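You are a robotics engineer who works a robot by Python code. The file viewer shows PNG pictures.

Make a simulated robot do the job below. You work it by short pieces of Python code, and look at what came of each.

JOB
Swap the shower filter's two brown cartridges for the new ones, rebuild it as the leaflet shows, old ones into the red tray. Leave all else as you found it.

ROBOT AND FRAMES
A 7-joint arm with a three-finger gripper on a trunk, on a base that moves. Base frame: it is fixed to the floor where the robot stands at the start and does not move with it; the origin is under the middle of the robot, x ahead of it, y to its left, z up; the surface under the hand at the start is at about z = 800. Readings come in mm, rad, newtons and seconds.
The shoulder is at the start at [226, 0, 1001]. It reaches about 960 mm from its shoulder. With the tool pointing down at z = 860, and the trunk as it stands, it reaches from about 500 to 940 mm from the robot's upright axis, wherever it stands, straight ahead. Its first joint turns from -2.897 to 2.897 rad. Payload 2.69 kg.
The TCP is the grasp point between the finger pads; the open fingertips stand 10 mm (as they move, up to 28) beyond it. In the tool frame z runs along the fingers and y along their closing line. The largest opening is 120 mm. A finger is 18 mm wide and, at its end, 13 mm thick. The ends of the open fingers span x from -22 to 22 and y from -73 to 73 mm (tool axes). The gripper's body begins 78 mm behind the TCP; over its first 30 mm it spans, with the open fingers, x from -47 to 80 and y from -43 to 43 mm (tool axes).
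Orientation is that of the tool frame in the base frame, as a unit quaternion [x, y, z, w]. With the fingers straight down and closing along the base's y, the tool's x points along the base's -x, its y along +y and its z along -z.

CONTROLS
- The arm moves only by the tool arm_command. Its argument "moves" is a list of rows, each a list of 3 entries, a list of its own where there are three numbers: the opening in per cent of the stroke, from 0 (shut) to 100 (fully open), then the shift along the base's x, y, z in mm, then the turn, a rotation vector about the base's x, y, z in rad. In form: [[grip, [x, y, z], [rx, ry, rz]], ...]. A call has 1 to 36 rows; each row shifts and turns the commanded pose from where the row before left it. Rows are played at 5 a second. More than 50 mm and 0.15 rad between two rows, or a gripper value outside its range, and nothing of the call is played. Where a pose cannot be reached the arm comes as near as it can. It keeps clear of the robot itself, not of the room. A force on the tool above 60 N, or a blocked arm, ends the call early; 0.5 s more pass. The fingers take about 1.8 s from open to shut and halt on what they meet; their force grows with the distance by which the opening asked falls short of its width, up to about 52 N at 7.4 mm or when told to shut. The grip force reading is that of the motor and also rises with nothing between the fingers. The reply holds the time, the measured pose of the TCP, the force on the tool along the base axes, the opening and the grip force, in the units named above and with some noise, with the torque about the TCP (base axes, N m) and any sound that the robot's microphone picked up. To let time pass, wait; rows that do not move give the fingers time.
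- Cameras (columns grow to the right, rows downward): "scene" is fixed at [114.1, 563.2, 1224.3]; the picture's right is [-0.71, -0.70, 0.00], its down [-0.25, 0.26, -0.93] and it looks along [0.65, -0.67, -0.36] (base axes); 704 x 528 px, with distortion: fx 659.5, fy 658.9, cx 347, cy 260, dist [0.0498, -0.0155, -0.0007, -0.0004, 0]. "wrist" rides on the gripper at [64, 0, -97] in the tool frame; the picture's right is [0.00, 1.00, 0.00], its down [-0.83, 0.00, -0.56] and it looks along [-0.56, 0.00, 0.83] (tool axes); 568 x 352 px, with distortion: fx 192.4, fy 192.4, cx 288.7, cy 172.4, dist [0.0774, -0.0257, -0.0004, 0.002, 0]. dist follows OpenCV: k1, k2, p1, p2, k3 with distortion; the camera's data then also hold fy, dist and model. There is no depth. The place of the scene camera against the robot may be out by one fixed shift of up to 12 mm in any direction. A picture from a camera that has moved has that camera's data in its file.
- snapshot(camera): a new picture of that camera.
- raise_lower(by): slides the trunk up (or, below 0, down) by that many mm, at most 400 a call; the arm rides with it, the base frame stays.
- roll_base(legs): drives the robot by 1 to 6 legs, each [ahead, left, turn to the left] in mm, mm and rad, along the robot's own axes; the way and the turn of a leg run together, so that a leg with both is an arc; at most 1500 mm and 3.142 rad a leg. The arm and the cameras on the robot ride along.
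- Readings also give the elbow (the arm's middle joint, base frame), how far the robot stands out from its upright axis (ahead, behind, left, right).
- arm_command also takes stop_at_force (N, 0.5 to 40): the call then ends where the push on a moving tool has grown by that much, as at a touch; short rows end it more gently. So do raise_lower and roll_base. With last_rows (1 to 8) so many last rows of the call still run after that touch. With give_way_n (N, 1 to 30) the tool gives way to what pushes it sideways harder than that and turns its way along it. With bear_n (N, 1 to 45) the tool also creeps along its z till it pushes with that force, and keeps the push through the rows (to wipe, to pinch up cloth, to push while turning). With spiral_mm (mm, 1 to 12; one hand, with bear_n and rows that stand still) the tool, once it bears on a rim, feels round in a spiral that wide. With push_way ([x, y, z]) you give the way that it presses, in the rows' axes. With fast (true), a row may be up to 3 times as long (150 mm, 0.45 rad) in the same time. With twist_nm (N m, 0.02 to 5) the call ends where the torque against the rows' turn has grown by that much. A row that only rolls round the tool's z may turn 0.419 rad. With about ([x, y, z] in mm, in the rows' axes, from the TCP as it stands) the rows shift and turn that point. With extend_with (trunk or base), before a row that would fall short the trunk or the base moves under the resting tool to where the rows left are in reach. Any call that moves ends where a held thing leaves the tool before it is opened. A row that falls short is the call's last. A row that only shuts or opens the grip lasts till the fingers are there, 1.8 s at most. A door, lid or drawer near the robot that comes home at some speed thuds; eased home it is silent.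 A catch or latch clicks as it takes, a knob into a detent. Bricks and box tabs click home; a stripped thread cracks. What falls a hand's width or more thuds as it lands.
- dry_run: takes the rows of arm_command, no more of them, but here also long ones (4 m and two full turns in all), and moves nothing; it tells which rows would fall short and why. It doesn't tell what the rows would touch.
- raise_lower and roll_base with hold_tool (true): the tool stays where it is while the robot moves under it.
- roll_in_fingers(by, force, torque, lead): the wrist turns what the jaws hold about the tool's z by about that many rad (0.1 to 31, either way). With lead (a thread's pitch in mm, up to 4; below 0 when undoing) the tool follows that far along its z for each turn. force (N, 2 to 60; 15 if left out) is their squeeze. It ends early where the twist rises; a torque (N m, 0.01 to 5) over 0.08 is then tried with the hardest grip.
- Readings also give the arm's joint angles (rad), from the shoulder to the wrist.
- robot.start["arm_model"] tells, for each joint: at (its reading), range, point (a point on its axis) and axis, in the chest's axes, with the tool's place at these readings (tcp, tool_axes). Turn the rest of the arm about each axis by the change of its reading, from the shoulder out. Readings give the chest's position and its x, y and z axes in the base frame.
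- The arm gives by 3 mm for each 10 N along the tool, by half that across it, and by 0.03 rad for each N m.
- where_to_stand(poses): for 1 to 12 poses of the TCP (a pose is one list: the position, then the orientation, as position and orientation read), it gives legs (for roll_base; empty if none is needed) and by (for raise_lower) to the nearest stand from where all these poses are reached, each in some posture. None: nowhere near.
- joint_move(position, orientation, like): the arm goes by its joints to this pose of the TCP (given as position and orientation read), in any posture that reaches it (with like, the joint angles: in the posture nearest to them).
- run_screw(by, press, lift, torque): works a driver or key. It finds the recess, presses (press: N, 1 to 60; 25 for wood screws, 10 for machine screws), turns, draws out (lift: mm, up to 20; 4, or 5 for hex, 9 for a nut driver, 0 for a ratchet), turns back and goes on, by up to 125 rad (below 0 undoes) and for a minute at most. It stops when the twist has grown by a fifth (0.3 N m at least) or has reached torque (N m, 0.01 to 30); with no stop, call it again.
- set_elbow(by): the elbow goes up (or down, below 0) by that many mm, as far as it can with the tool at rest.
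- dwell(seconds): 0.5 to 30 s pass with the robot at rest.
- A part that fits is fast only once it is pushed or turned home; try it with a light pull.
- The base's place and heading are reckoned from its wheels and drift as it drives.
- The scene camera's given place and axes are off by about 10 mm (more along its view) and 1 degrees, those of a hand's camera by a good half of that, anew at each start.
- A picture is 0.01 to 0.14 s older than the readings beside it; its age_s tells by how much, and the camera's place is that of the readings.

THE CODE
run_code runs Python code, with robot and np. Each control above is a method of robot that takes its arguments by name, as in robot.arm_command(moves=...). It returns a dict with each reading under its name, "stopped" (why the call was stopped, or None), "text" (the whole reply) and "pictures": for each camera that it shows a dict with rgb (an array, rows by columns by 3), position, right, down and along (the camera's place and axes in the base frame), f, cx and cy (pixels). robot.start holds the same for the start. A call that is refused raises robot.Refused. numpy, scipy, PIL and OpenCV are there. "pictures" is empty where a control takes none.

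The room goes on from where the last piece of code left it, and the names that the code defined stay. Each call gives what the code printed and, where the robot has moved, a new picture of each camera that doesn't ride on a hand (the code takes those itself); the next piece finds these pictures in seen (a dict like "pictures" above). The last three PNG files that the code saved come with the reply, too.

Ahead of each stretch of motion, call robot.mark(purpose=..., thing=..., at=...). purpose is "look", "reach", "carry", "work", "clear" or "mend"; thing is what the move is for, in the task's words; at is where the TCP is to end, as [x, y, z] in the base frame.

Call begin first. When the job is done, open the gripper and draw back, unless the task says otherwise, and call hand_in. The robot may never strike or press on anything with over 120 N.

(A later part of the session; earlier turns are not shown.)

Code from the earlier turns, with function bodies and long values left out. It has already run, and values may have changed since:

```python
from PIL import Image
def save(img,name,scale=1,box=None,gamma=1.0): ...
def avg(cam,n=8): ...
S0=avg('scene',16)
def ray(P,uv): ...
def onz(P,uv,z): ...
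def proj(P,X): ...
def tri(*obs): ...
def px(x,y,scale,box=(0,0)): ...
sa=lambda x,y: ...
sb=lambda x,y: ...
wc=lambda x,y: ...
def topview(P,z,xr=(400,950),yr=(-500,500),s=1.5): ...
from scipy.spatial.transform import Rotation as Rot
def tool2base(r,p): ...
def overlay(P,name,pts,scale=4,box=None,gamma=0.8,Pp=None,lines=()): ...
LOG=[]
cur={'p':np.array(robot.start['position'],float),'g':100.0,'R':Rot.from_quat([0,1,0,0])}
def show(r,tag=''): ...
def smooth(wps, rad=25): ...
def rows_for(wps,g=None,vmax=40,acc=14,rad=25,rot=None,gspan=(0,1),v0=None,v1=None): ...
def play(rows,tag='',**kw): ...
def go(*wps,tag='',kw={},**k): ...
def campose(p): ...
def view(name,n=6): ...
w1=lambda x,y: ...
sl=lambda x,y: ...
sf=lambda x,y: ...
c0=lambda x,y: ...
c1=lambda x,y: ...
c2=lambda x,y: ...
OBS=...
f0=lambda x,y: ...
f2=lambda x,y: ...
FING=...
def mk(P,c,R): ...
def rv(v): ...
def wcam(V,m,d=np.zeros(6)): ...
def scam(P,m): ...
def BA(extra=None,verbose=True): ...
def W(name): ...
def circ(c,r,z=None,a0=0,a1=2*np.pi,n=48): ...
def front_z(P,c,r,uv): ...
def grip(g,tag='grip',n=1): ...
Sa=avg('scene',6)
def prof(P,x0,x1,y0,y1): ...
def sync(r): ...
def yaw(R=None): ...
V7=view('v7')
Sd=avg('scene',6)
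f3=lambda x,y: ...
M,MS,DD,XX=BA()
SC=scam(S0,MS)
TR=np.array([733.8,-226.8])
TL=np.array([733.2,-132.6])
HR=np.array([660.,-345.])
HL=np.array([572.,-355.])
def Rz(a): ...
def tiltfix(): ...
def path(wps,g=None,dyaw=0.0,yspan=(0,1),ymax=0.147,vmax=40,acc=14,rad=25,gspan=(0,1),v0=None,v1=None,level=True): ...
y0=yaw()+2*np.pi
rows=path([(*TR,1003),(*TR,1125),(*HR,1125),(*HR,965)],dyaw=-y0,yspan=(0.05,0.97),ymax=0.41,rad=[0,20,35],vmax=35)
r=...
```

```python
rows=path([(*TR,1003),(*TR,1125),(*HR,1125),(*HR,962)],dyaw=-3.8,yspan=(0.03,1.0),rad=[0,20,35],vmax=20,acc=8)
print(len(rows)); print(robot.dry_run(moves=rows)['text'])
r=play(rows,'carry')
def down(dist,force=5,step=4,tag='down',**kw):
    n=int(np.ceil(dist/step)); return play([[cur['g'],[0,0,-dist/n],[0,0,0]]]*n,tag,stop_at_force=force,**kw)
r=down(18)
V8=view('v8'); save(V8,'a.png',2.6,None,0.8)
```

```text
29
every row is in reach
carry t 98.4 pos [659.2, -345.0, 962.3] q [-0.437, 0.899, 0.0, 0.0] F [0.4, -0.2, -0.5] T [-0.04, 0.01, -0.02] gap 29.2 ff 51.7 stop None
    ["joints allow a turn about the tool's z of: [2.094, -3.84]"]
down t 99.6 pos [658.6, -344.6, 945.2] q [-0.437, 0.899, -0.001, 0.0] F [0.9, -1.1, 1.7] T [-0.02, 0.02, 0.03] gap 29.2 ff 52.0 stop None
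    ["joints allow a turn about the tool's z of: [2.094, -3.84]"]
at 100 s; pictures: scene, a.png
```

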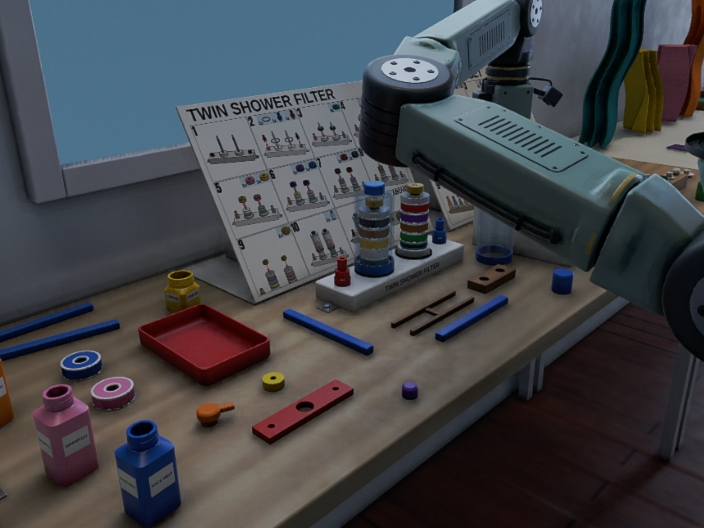

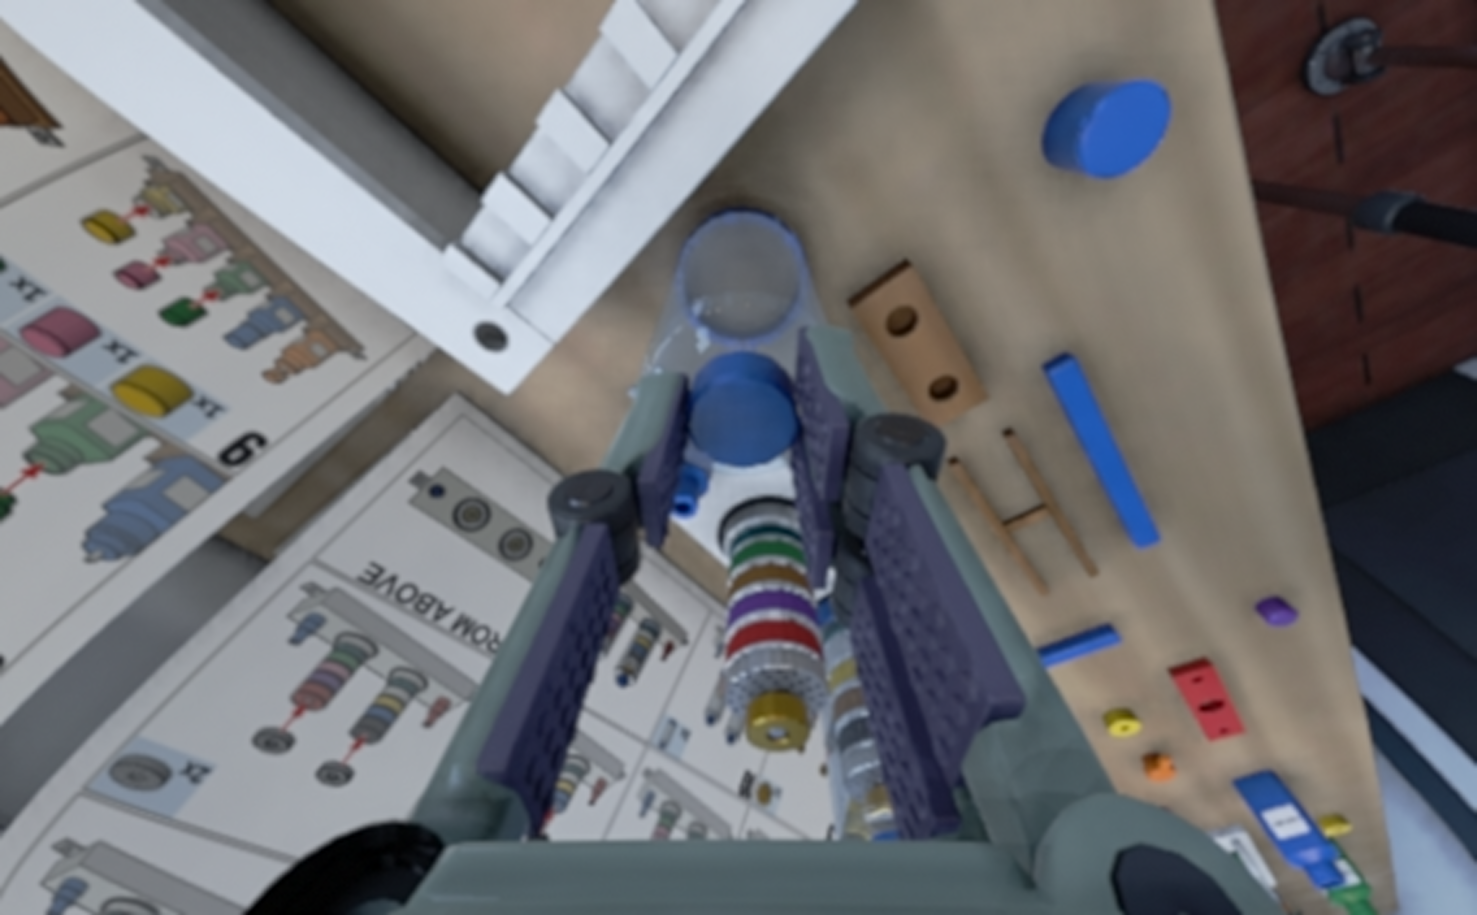

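```python
PARK={}
def rec(name): PARK[name]=dict(p=cur['p'].copy(),meas=np.array(LOG[-1]['position']),yaw=yaw()); print(name,PARK[name])
rec('housingR')
robot.mark(purpose='clear',thing='right housing',at=[*HR,1010])
grip(38,'open')
robot.mark(purpose='reach',thing='left housing of the shower filter',at=[*TL,978])
r=play(path([(*cur['p'][:2],1015),(*TL,1015),(*TL,978)],dyaw=-0.9-0.3,yspan=(0.1,0.9),rad=[25,18],vmax=32,v1=5),'reach')
V9=view('v9'); save(V9,'a.png',2.6,None,0.8)
overlay(W('v9'),'b.png',[],6,(200,80,380,220),lines=[circ(TL,15,958),circ(TL,29,826)])
```

```text
housingR {'p': array([ 660., -345.,  944.]), 'meas': array([ 658.6, -344.6,  945.2]), 'yaw': np.float64(0.9039024683768899)}
open t 100.4 pos [658.9, -344.2, 945.1] q [-0.437, 0.899, -0.001, 0.0] F [0.3, -0.3, -0.1] T [0.03, 0.01, -0.01] gap 45.3 ff 0.0 stop None
    ['mean force: [0.44, -0.21, 0.36]', "joints allow a turn about the tool's z of: [2.094, -3.84]"]
reach t 103.3 pos [732.3, -132.4, 980.3] q [0.147, 0.989, -0.001, 0.001] F [-0.3, -0.2, -1.0] T [-0.01, -0.02, 0.0] gap 45.3 ff 0.0 stop None
    ["joints allow a turn about the tool's z of: [0.524, -5.411]"]
at 103 s; pictures: scene, a.png, b.png
```

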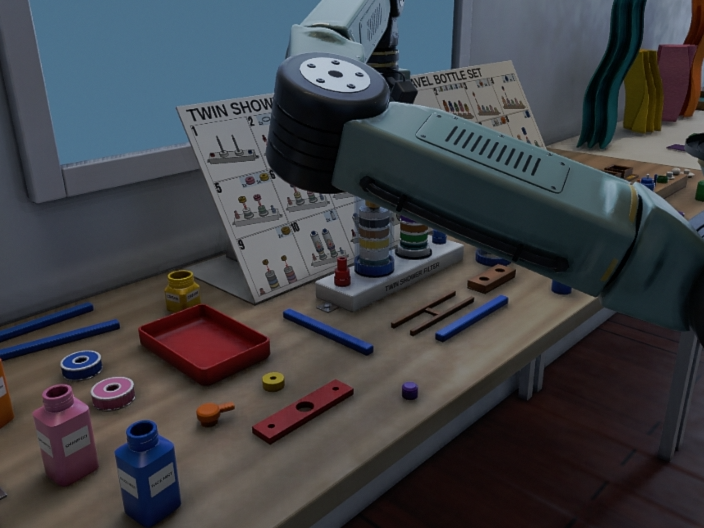

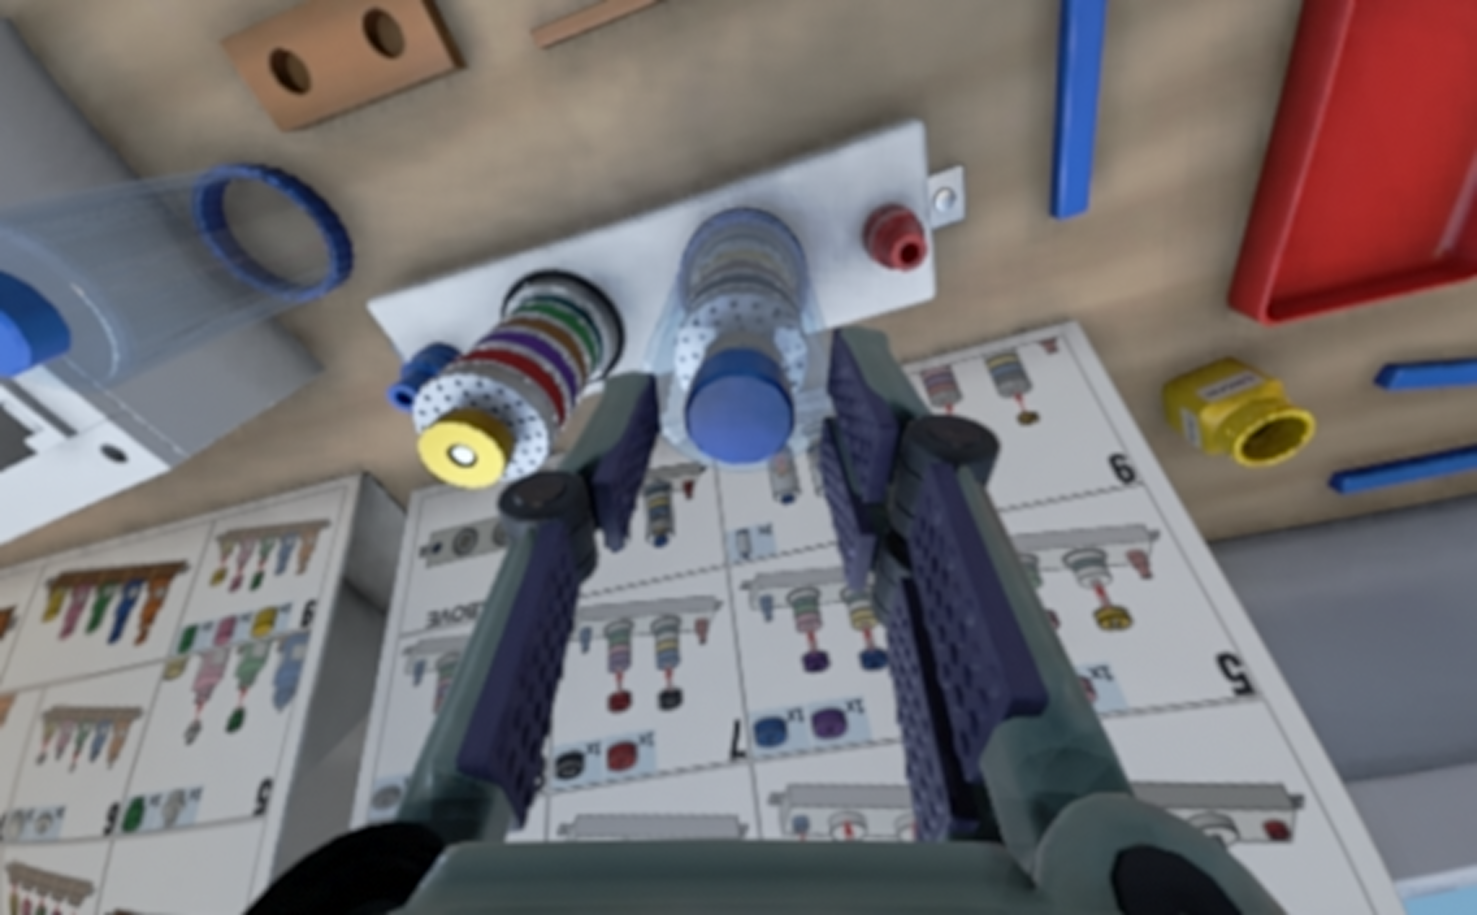

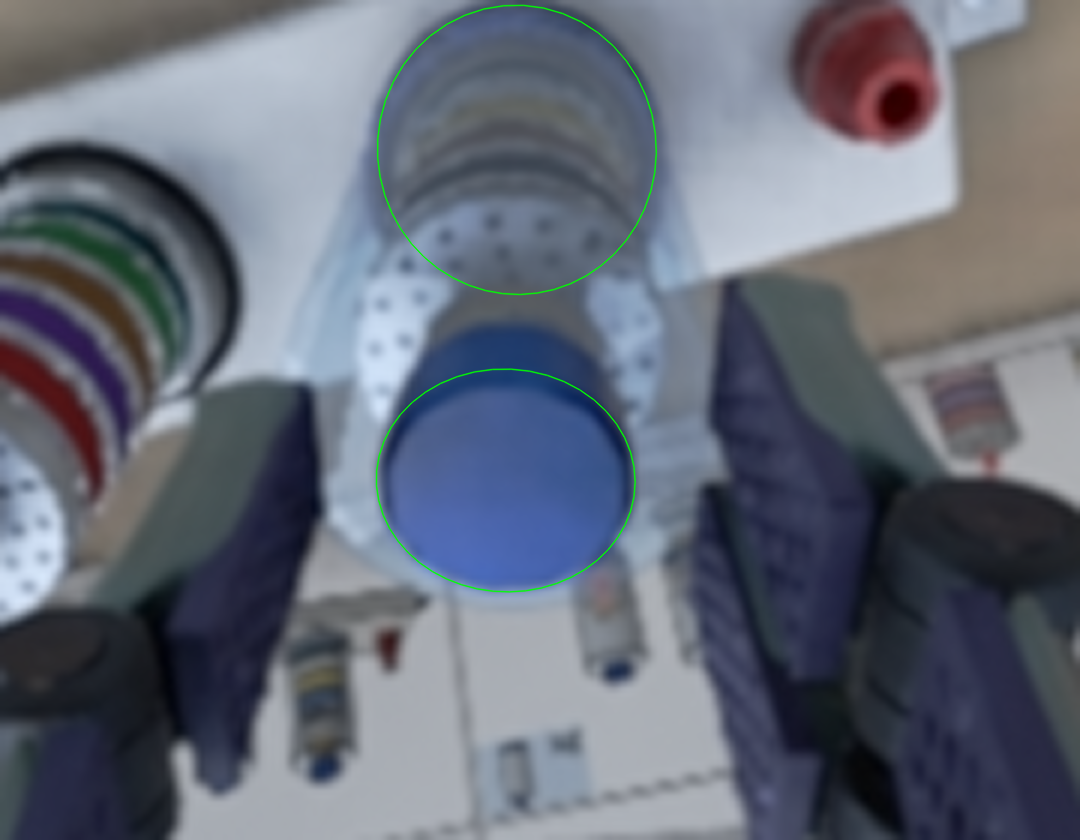

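```python
def show(r,tag=''):
    q=Rot.from_quat(r['orientation']); z=q.as_matrix()[:,2]
    print(tag,'t',r['time'],'pos',r['position'],'yaw %.2f'%yaw(q),'tilt',(z[:2]*1000).round(0),'F',r['ft_force'],'T',r['ft_torque'],'gap',r['finger_gap'],'ff',r['finger_force'],'elb',np.round(r['elbow']),'j7',r['joint angles'][6],'stop',r['stopped'])
    extra=[l for l in r['text'].split('\n') if not any(l.startswith(k) for k in ['time','position','orientation','ft_','finger_','joint ang','joints allow','elbow','trunk','robot x','stands','chest','stopped'])]
    if any(extra): print('   ',extra)
    LOG.append(r); return r
print(V9['tcp'])
play([[30,[0.8,-0.2,-2.3],[0,0,0]]],'settle')
robot.mark(purpose='work',thing='left housing: unscrew it',at=[*TL,990])
r=sync(show(robot.roll_in_fingers(by=-25,force=30,lead=-3),'roll')); print(yaw(),r['joint angles'])
V10=view('v10'); save(V10,'a.png',2.6,None,0.8)
```

```text
[ 732.6 -131.7  978.6]
settle t 104.0 pos [731.7, -132.1, 976.6] yaw -0.30 tilt [ 2. -2.] F [0.5, -0.5, -0.3] T [0.03, 0.02, 0.0] gap 36.1 ff 0.1 elb [ 535.  152. 1108.] j7 2.374 stop None
roll t 172.8 pos [732.8, -133.4, 984.0] yaw -1.51 tilt [ 7. -7.] F [1.2, -0.8, -0.3] T [-0.04, -0.01, -0.02] gap 44.0 ff 0.2 elb [ 488.  140. 1200.] j7 -2.553 stop None
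    ['mean force: [0.13, -0.01, -0.05]', 'fingers rolled: -17.645', 'strokes: 7']
-1.514259272684705 [-0.597, 2.168, 1.6, 1.538, 0.974, 1.559, -2.553]
at 173 s; pictures: scene, a.png
```

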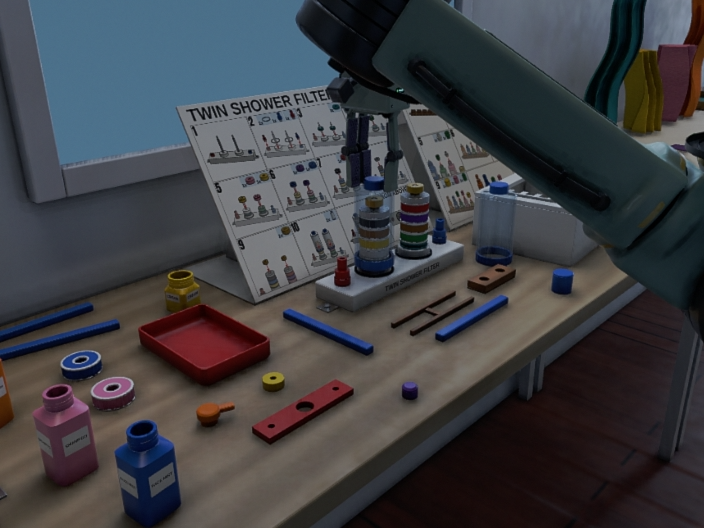

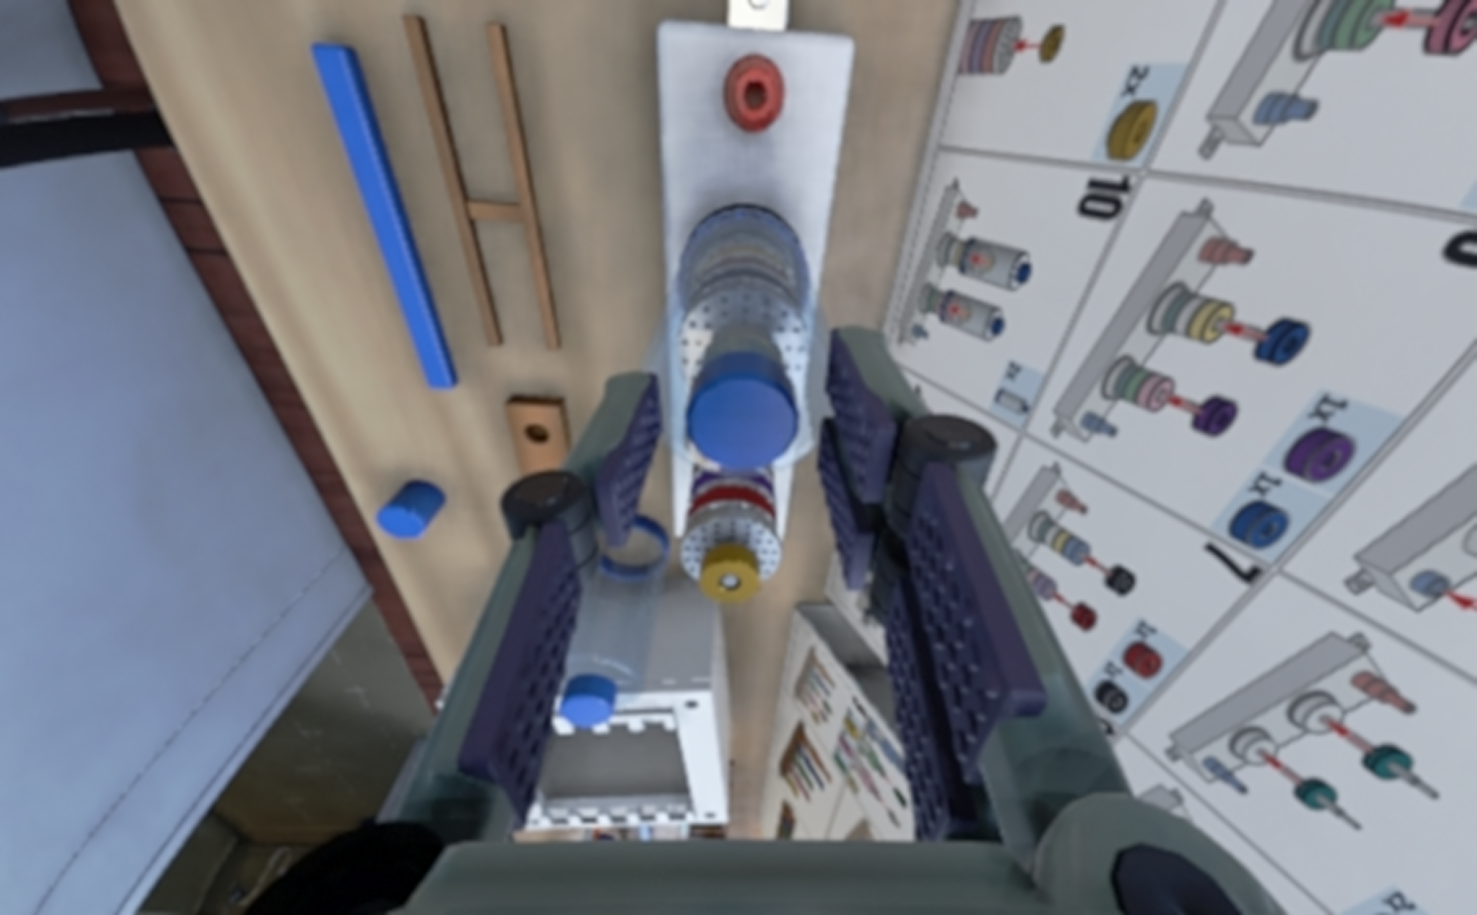

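```python
def roll_rows(a,g=None,step=0.41):
    n=int(np.ceil(abs(a)/step)); ax=-cur['R'].as_matrix()[:,2]
    return [[cur['g'] if g is None else g,[0,0,0],[float(v) for v in ax*a/n]]]*n
cur['g']=44/1.2
print(V10['tcp'])
play(roll_rows(-5.1),'back')
r=sync(show(robot.roll_in_fingers(by=-4,force=30,lead=-3),'roll')); print(yaw(),r['joint angles'])
V11=view('v11'); print(V11['tcp']); save(V11,'a.png',2.6,None,0.8)
```

```text
[ 732.7 -133.   983.7]
back t 175.9 pos [732.9, -133.5, 983.9] yaw -0.34 tilt [  4. -11.] F [0.6, 0.5, -0.3] T [0.0, 0.02, 0.0] gap 44.0 ff 0.0 elb [ 533.  153. 1120.] j7 2.426 stop None
roll t 184.9 pos [732.3, -132.4, 988.3] yaw -2.62 tilt [ 3. -5.] F [0.6, -0.1, -1.1] T [-0.01, -0.01, 0.0] gap 29.2 ff 52.1 elb [ 502.  146. 1178.] j7 -1.491 stop it has come off its thread and is still held
    ['fingers rolled: -3.997', 'strokes: 2']
-2.6176815392104746 [-0.599, 2.091, 1.51, 1.527, 1.052, 1.639, -1.491]
[ 733.5 -131.8  988.3]
at 185 s; pictures: scene, a.png
```

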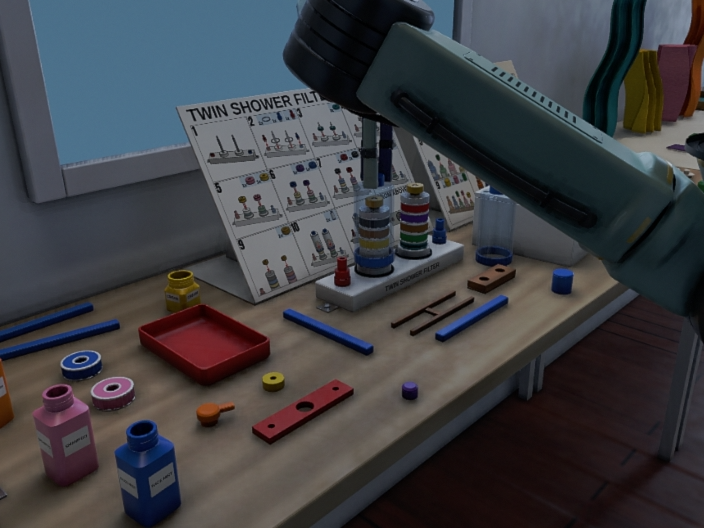

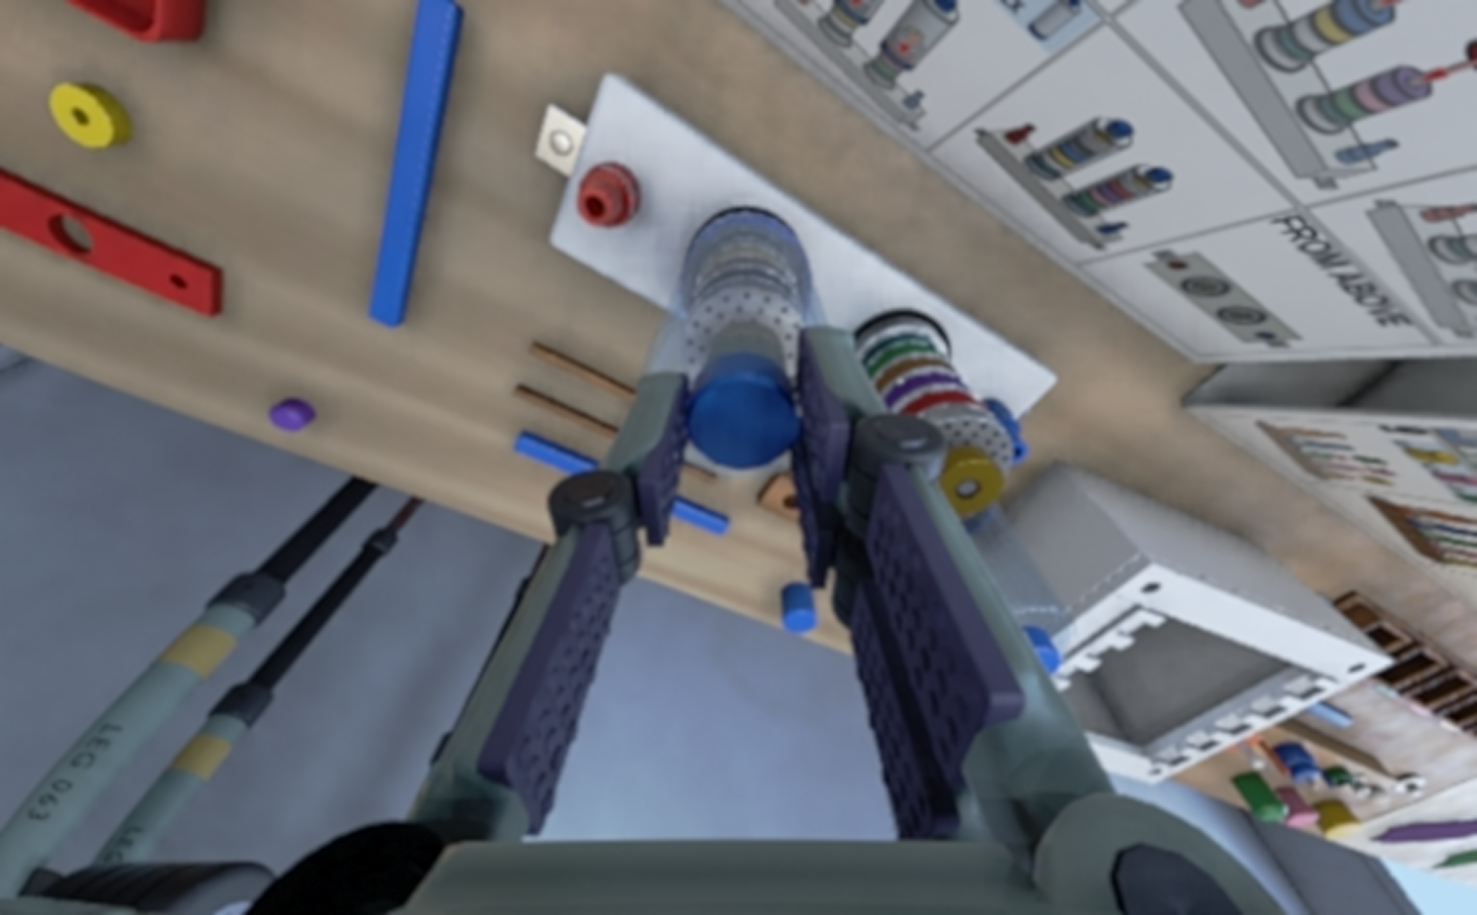

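```python
cur['g']=0.0; cur['p']=(cur['p']+V11['tcp'])/2
robot.mark(purpose='carry',thing='left housing, to a free spot on the bench',at=[*HL,945])
rows=path([(*TL,1001),(*TL,1125),(*HL,1125),(*HL,954)],dyaw=-3.1,yspan=(0.03,1.0),rad=[0,20,45],vmax=30,acc=9)
print(len(rows)); d=robot.dry_run(moves=rows)['text']; print(d)
assert 'every row' in d
r=play(rows,'carry')
r=down(14,force=4)
V12=view('v12'); print(V12['tcp']); save(V12,'a.png',2.6,None,0.8)
```

```text
25
every row is in reach
carry t 190.2 pos [571.7, -355.4, 953.5] yaw 0.57 tilt [ 1. -2.] F [-0.1, -0.3, -1.0] T [0.01, -0.01, -0.05] gap 29.2 ff 52.1 elb [ 571.   -4. 1102.] j7 0.908 stop None
down t 191.8 pos [572.4, -355.2, 944.8] yaw 0.57 tilt [ 4. -5.] F [-1.0, -0.5, -0.1] T [-0.01, -0.03, 0.01] gap 29.2 ff 51.6 elb [ 574.   -2. 1098.] j7 0.904 stop stopped in row 4: the force on the tool changed by as much as was asked; the commanded pose now lies on the row's line, as far along as the tool got
[ 572.4 -352.4  946. ]
at 192 s; pictures: scene, a.png
```

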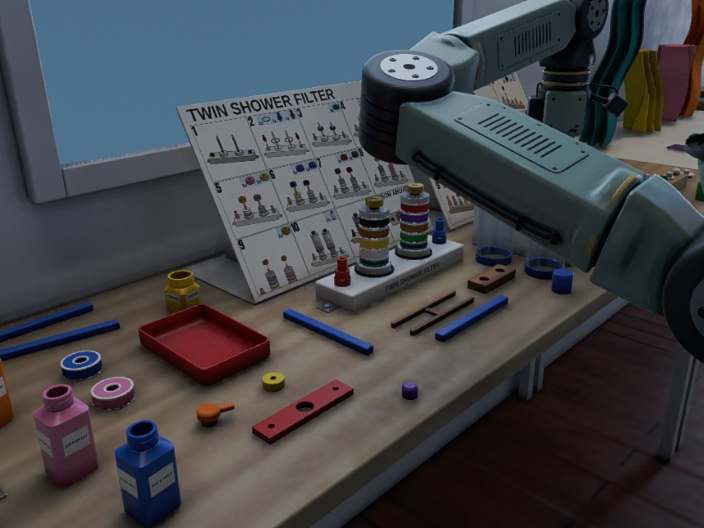

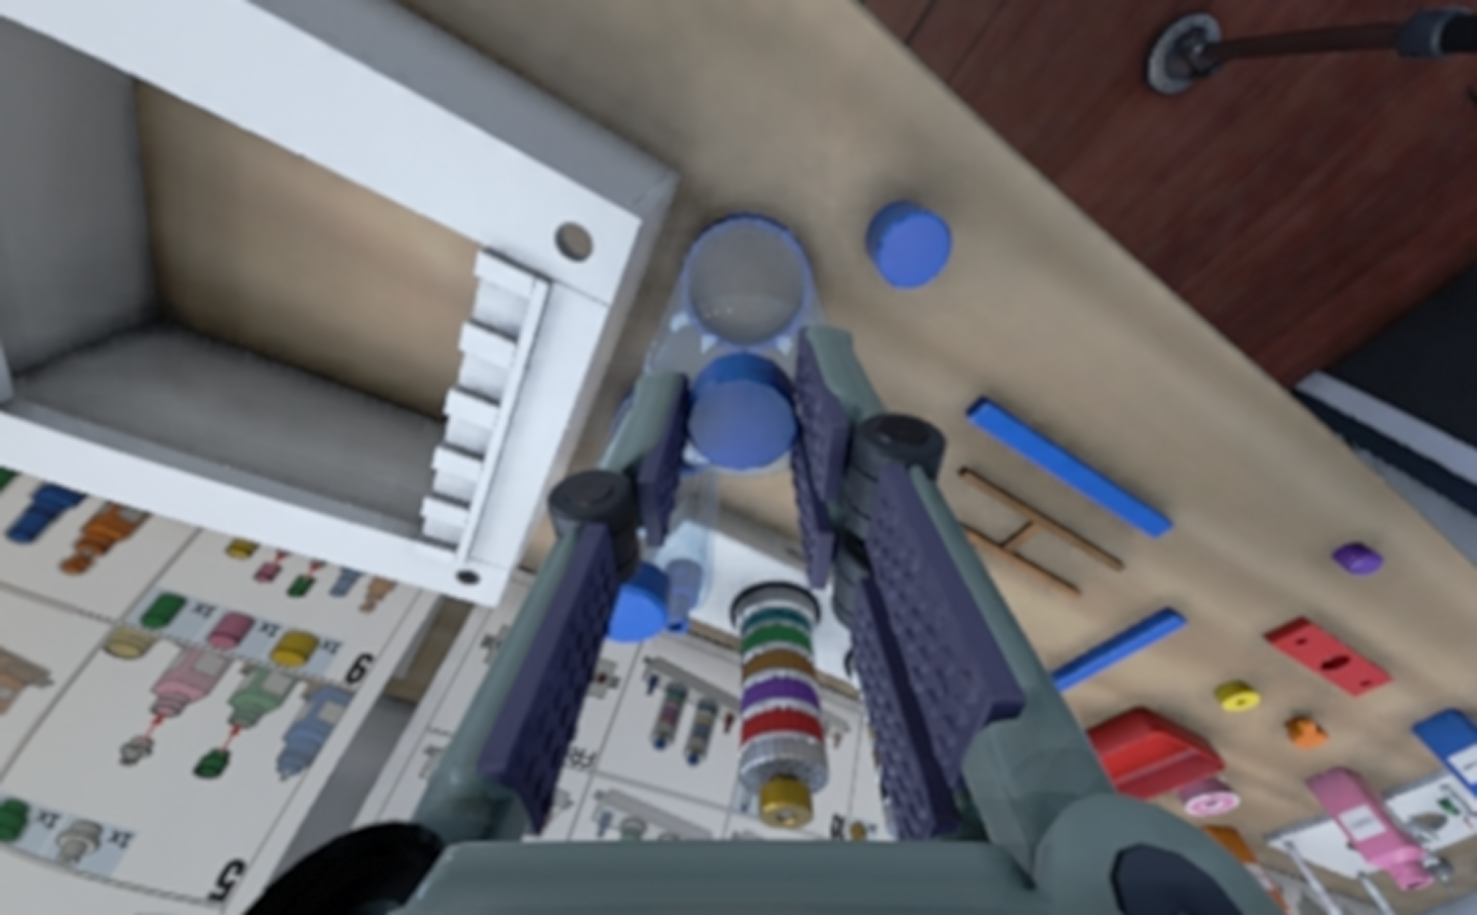

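```python
def meas(n=4):
    rs=[robot.dwell(seconds=0.5) for i in range(n)]
    P=np.array([r['position'] for r in rs]); return P.mean(0),P.std(0),Rot.from_quat([r['orientation'] for r in rs]).mean()
p,sd,R=meas(3); print(p,sd); cur['p']=p; cur['R']=R
rec('housingL')
S1=avg('scene',10); C=scam(S1,MS)
ZT=799.5
ls=[circ(T,r,z,n=60) for T in (TR,TL) for r,z in [(12.5,937),(12.5,926),(22,921.5),(22,913.5),(22,898),(22,882.5),(22,867)]]
a=overlay(C,None,[],10,(345,175,440,285),0.6,lines=ls); b=overlay(C,None,[],10,(345,175,440,285),0.6)
Image.fromarray(np.hstack([a,b])).save('a.png')
save(V8,'b.png',10,(265,185,335,300),0.8)
```

```text
[ 572.4 -355.2  944.8] [0. 0. 0.]
housingL {'p': array([ 572.4, -355.2,  944.8]), 'meas': array([ 572.4, -355.2,  944.8]), 'yaw': np.float64(0.5695084192152331)}
at 193 s; pictures: scene, a.png, b.png
```

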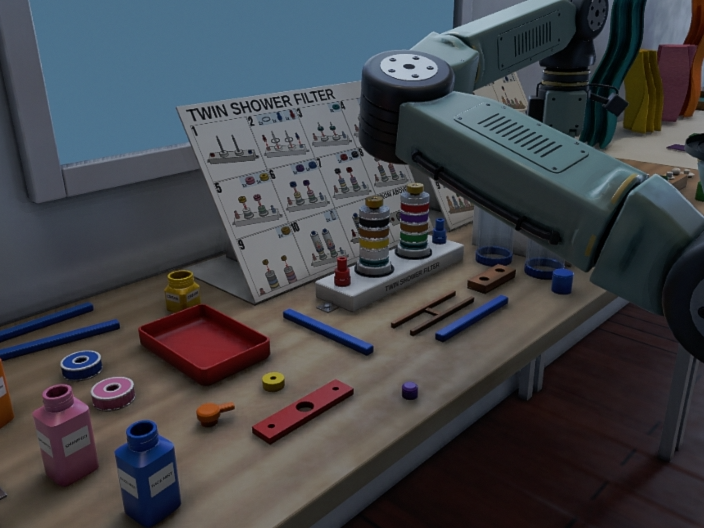

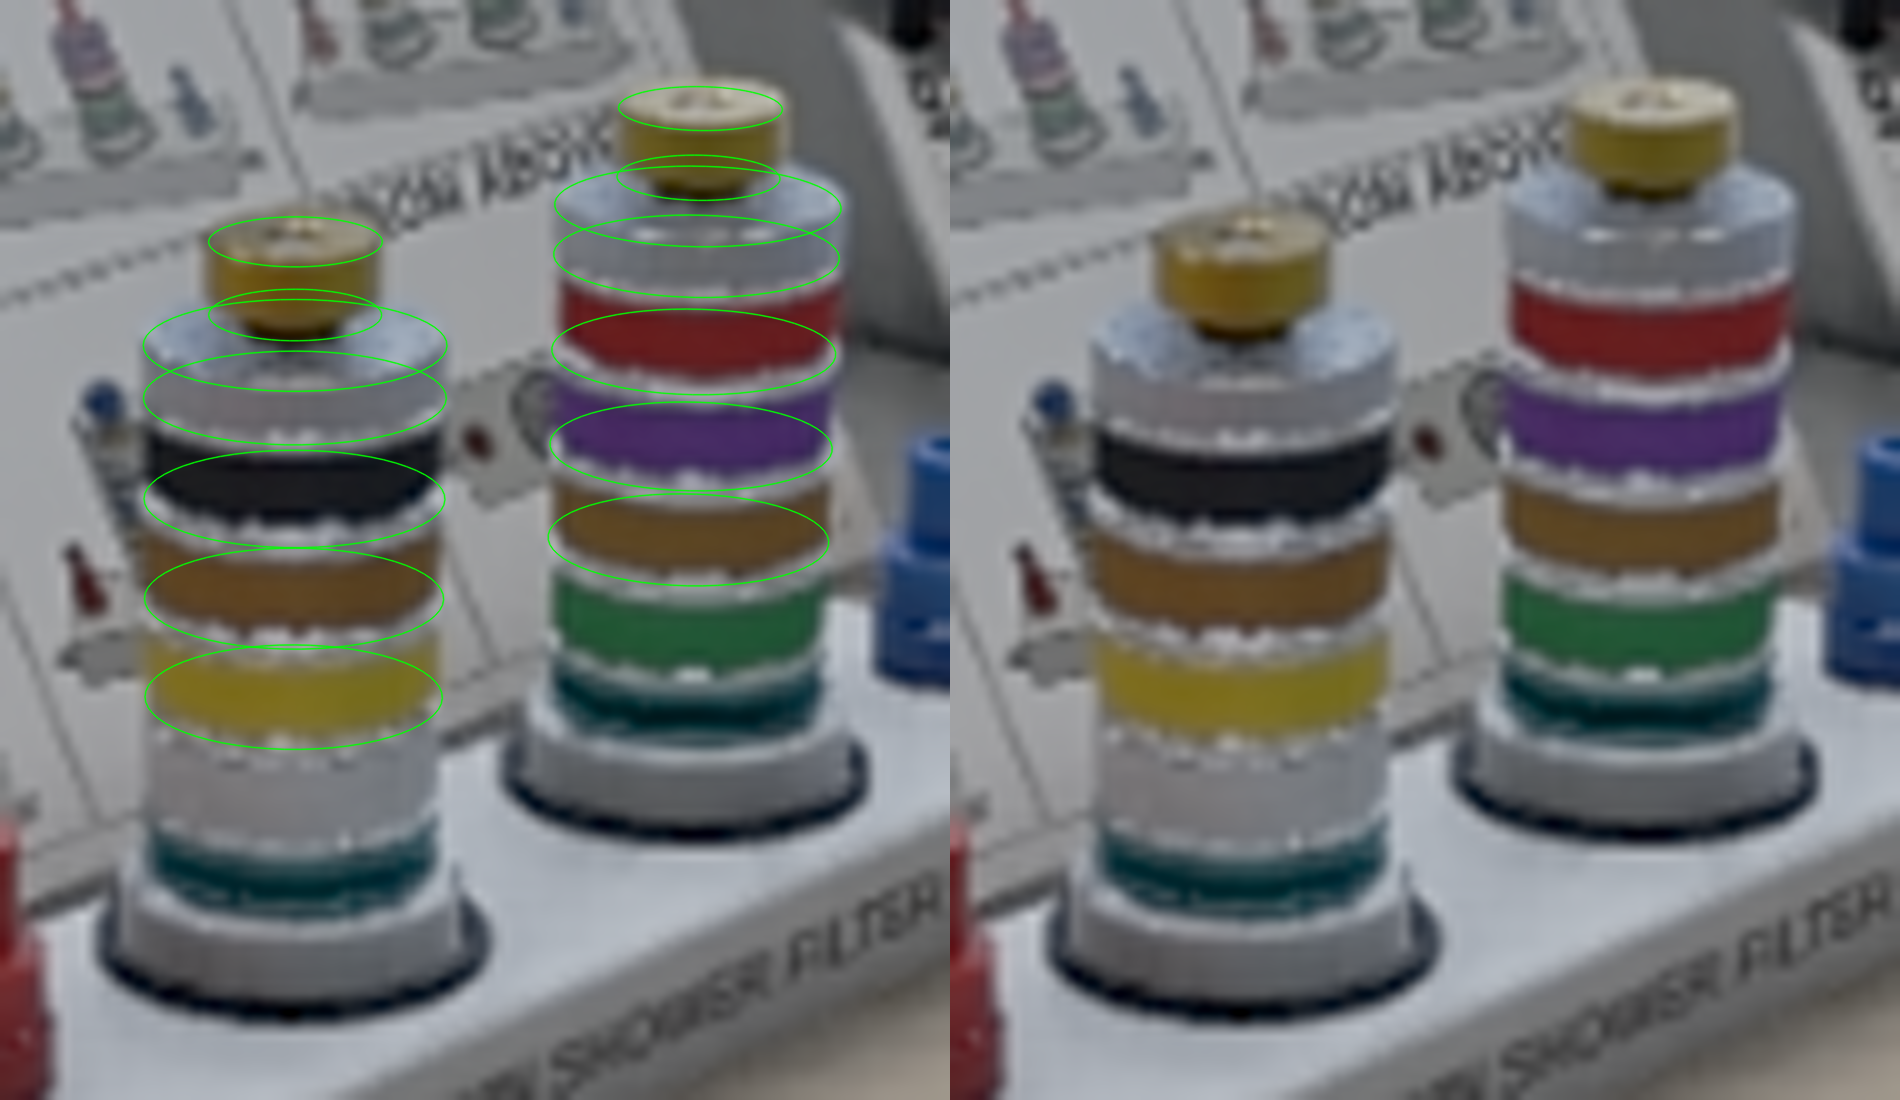

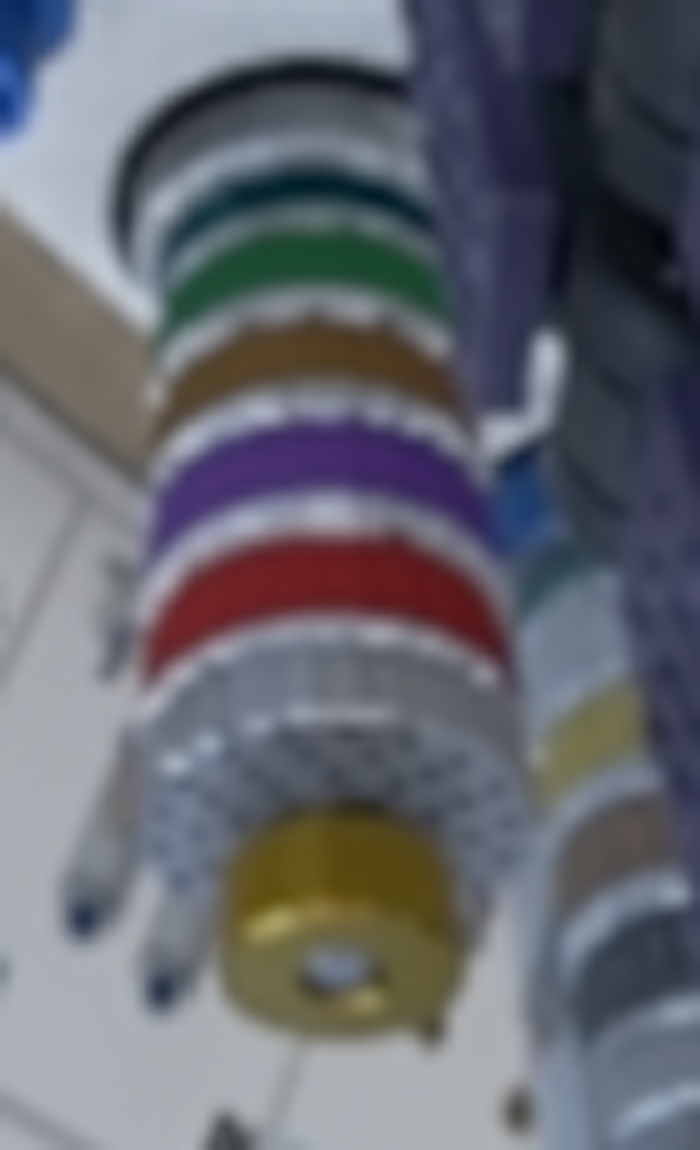

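```python
RES=[]
def play(rows,tag='',**kw):
    p0=cur['p'].copy(); r=robot.arm_command(moves=rows,**kw)
    cur['g']=rows[-1][0]; m=np.array(r['position'],float); D=np.sum([x[1] for x in rows],0)
    if kw.get('bear_n') or kw.get('give_way_n'):
        cur['p']=m; cur['R']=Rot.from_quat(r['orientation']); RES.clear()
    elif r['stopped']:
        if np.linalg.norm(D[:2])<1e-6: cur['p']=np.r_[p0[:2],m[2]]
        else: cur['p']=m; RES.clear()
        if any(np.any(x[2]) for x in rows): cur['R']=Rot.from_quat(r['orientation'])
    else:
        cur['p']=p0+D
        for x in rows: cur['R']=Rot.from_rotvec(x[2])*cur['R']
        if np.linalg.norm(D)>3: RES.append(m-cur['p'])
    show(r,tag); print('    cmd',cur['p'],'meas-cmd',m-cur['p']); return r
def sync(r):
    V=view('tmp',1); cur['p']=(np.array(r['position'],float)*2+V['tcp'])/3; cur['R']=Rot.from_quat(r['orientation']); RES.clear(); return r
cur['p']=np.array([572.1,-355.1,944.8])
robot.mark(purpose='clear',thing='left housing',at=[*HL,1000])
grip(36,'open')
robot.mark(purpose='reach',thing='right brass nut',at=[*TR,956.5])
r=play(path([(*cur['p'][:2],1005),(*TR,1005),(*TR,975)],g=33,dyaw=-0.6-yaw(),yspan=(0.1,0.9),rad=[25,22],vmax=36,v1=5),'reach')
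V13=view('v13'); print(V13['tcp'])
overlay(W('v13'),'b.png',[],7,(200,70,380,220),lines=[circ(TR,12.7,938),circ(TR,22,923),circ(TR,4,938)])
```

```text
open t 193.8 pos [572.4, -355.2, 944.8] yaw 0.57 tilt [ 4. -5.] F [-0.1, -0.4, 0.7] T [0.03, 0.02, -0.03] gap 43.2 ff 0.1 elb [ 574.   -2. 1098.] j7 0.904 stop None
    ['mean force: [-0.04, 0.03, -0.09]']
    cmd [ 572.1 -355.1  944.8] meas-cmd [ 0.3 -0.1  0. ]
reach t 196.8 pos [733.7, -226.4, 974.8] yaw -0.60 tilt [-0.  6.] F [-0.4, -0.1, 0.2] T [0.0, 0.01, -0.01] gap 39.5 ff 0.0 elb [ 564.   76. 1107.] j7 2.585 stop None
    cmd [ 733.8 -226.8  975. ] meas-cmd [-0.1  0.4 -0.2]
[ 732.9 -226.1  975.3]
at 197 s; pictures: scene, b.png
```

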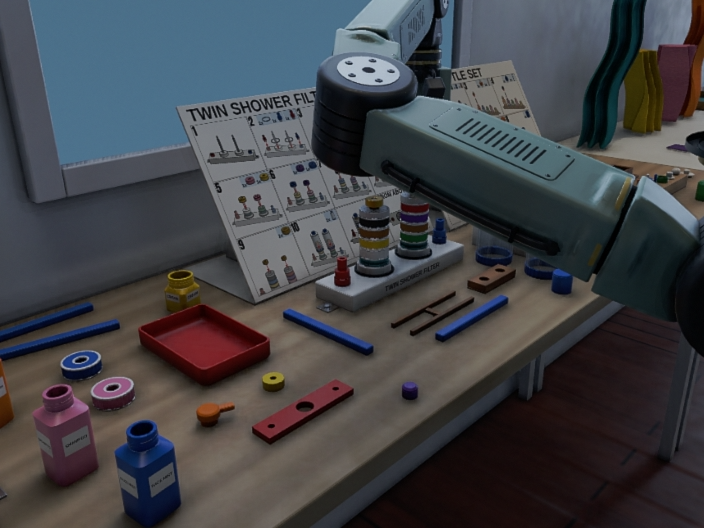

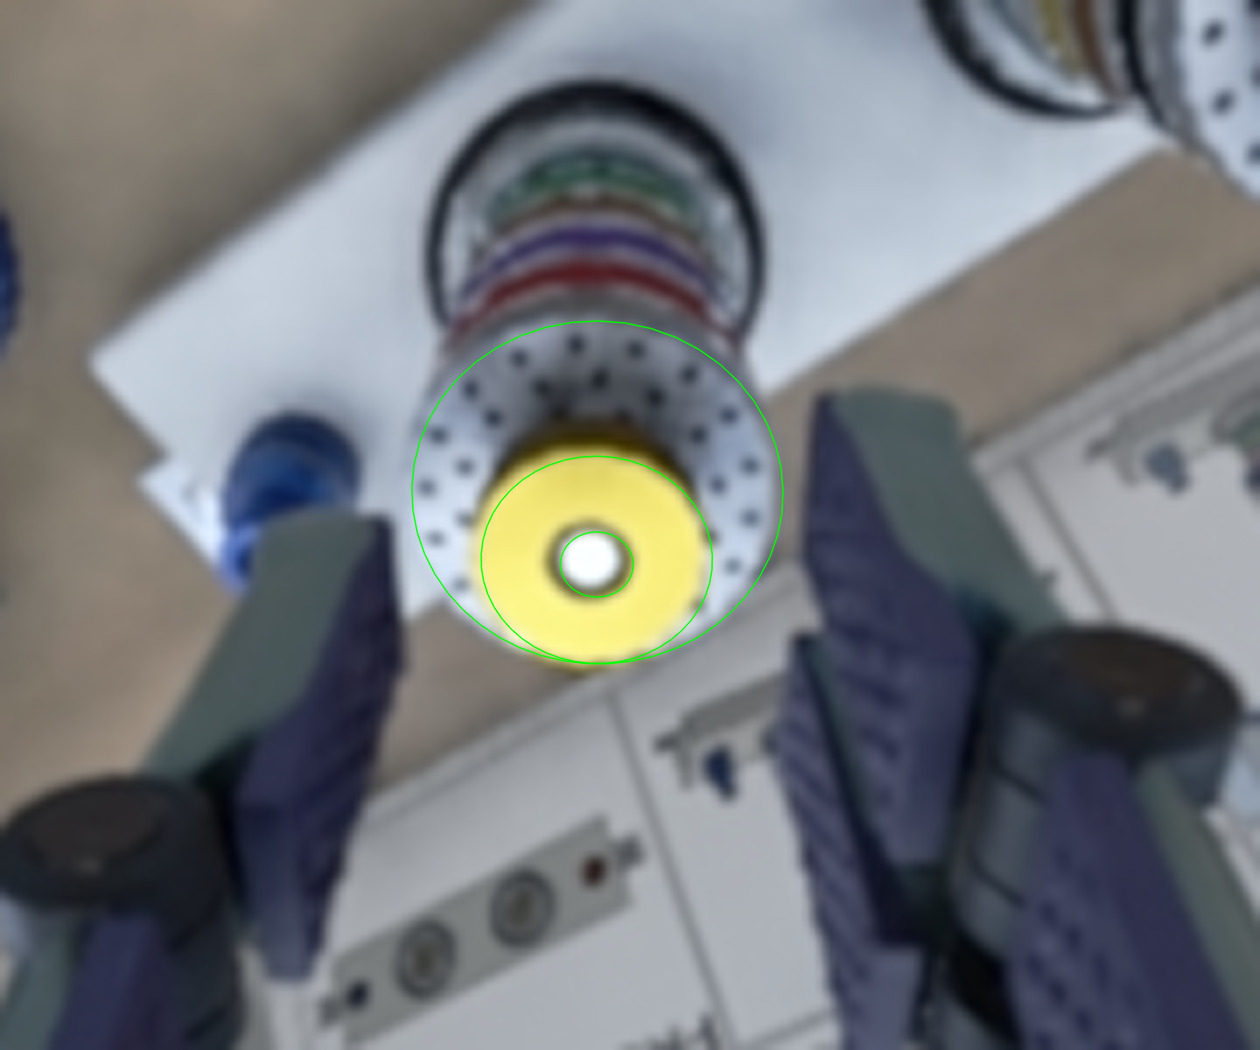

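```python
go((*TR,956.5),g=30,vmax=10,acc=6,tag='lower')
V14=view('v14')
robot.mark(purpose='work',thing='right brass nut: unscrew it',at=[*TR,962])
r=sync(show(robot.roll_in_fingers(by=-5.2,force=25,lead=-1.5),'roll')); print(yaw(),r['joint angles'])
V15=view('v15'); S2=avg('scene',8)
save(np.hstack([V14['rgb'][90:230,220:360],V15['rgb'][90:230,220:360]]),'a.png',6,None,0.8)
save(np.hstack([S1['rgb'][165:235,385:445],S2['rgb'][165:235,385:445]]),'b.png',12,None,0.6)
```

```text
lower t 198.0 pos [734.3, -226.5, 955.5] yaw -0.60 tilt [-0.  6.] F [-0.5, -0.4, 0.2] T [-0.01, 0.0, -0.03] gap 36.5 ff 0.0 elb [ 571.   78. 1094.] j7 2.574 stop None
    cmd [ 733.8 -226.8  956.5] meas-cmd [ 0.5  0.3 -1. ]
roll t 216.9 pos [731.1, -228.5, 958.4] yaw -1.69 tilt [-0. 16.] F [-0.3, 0.5, -0.1] T [0.02, -0.03, -0.04] gap 37.5 ff 0.1 elb [ 525.   65. 1198.] j7 -2.484 stop None
    ['mean force: [-0.03, -0.16, -0.19]', 'fingers rolled: -5.201', 'strokes: 3']
-1.693975507900477 [-0.326, 2.162, 1.744, 1.435, 0.967, 1.517, -2.484]
at 217 s; pictures: scene, a.png, b.png
```

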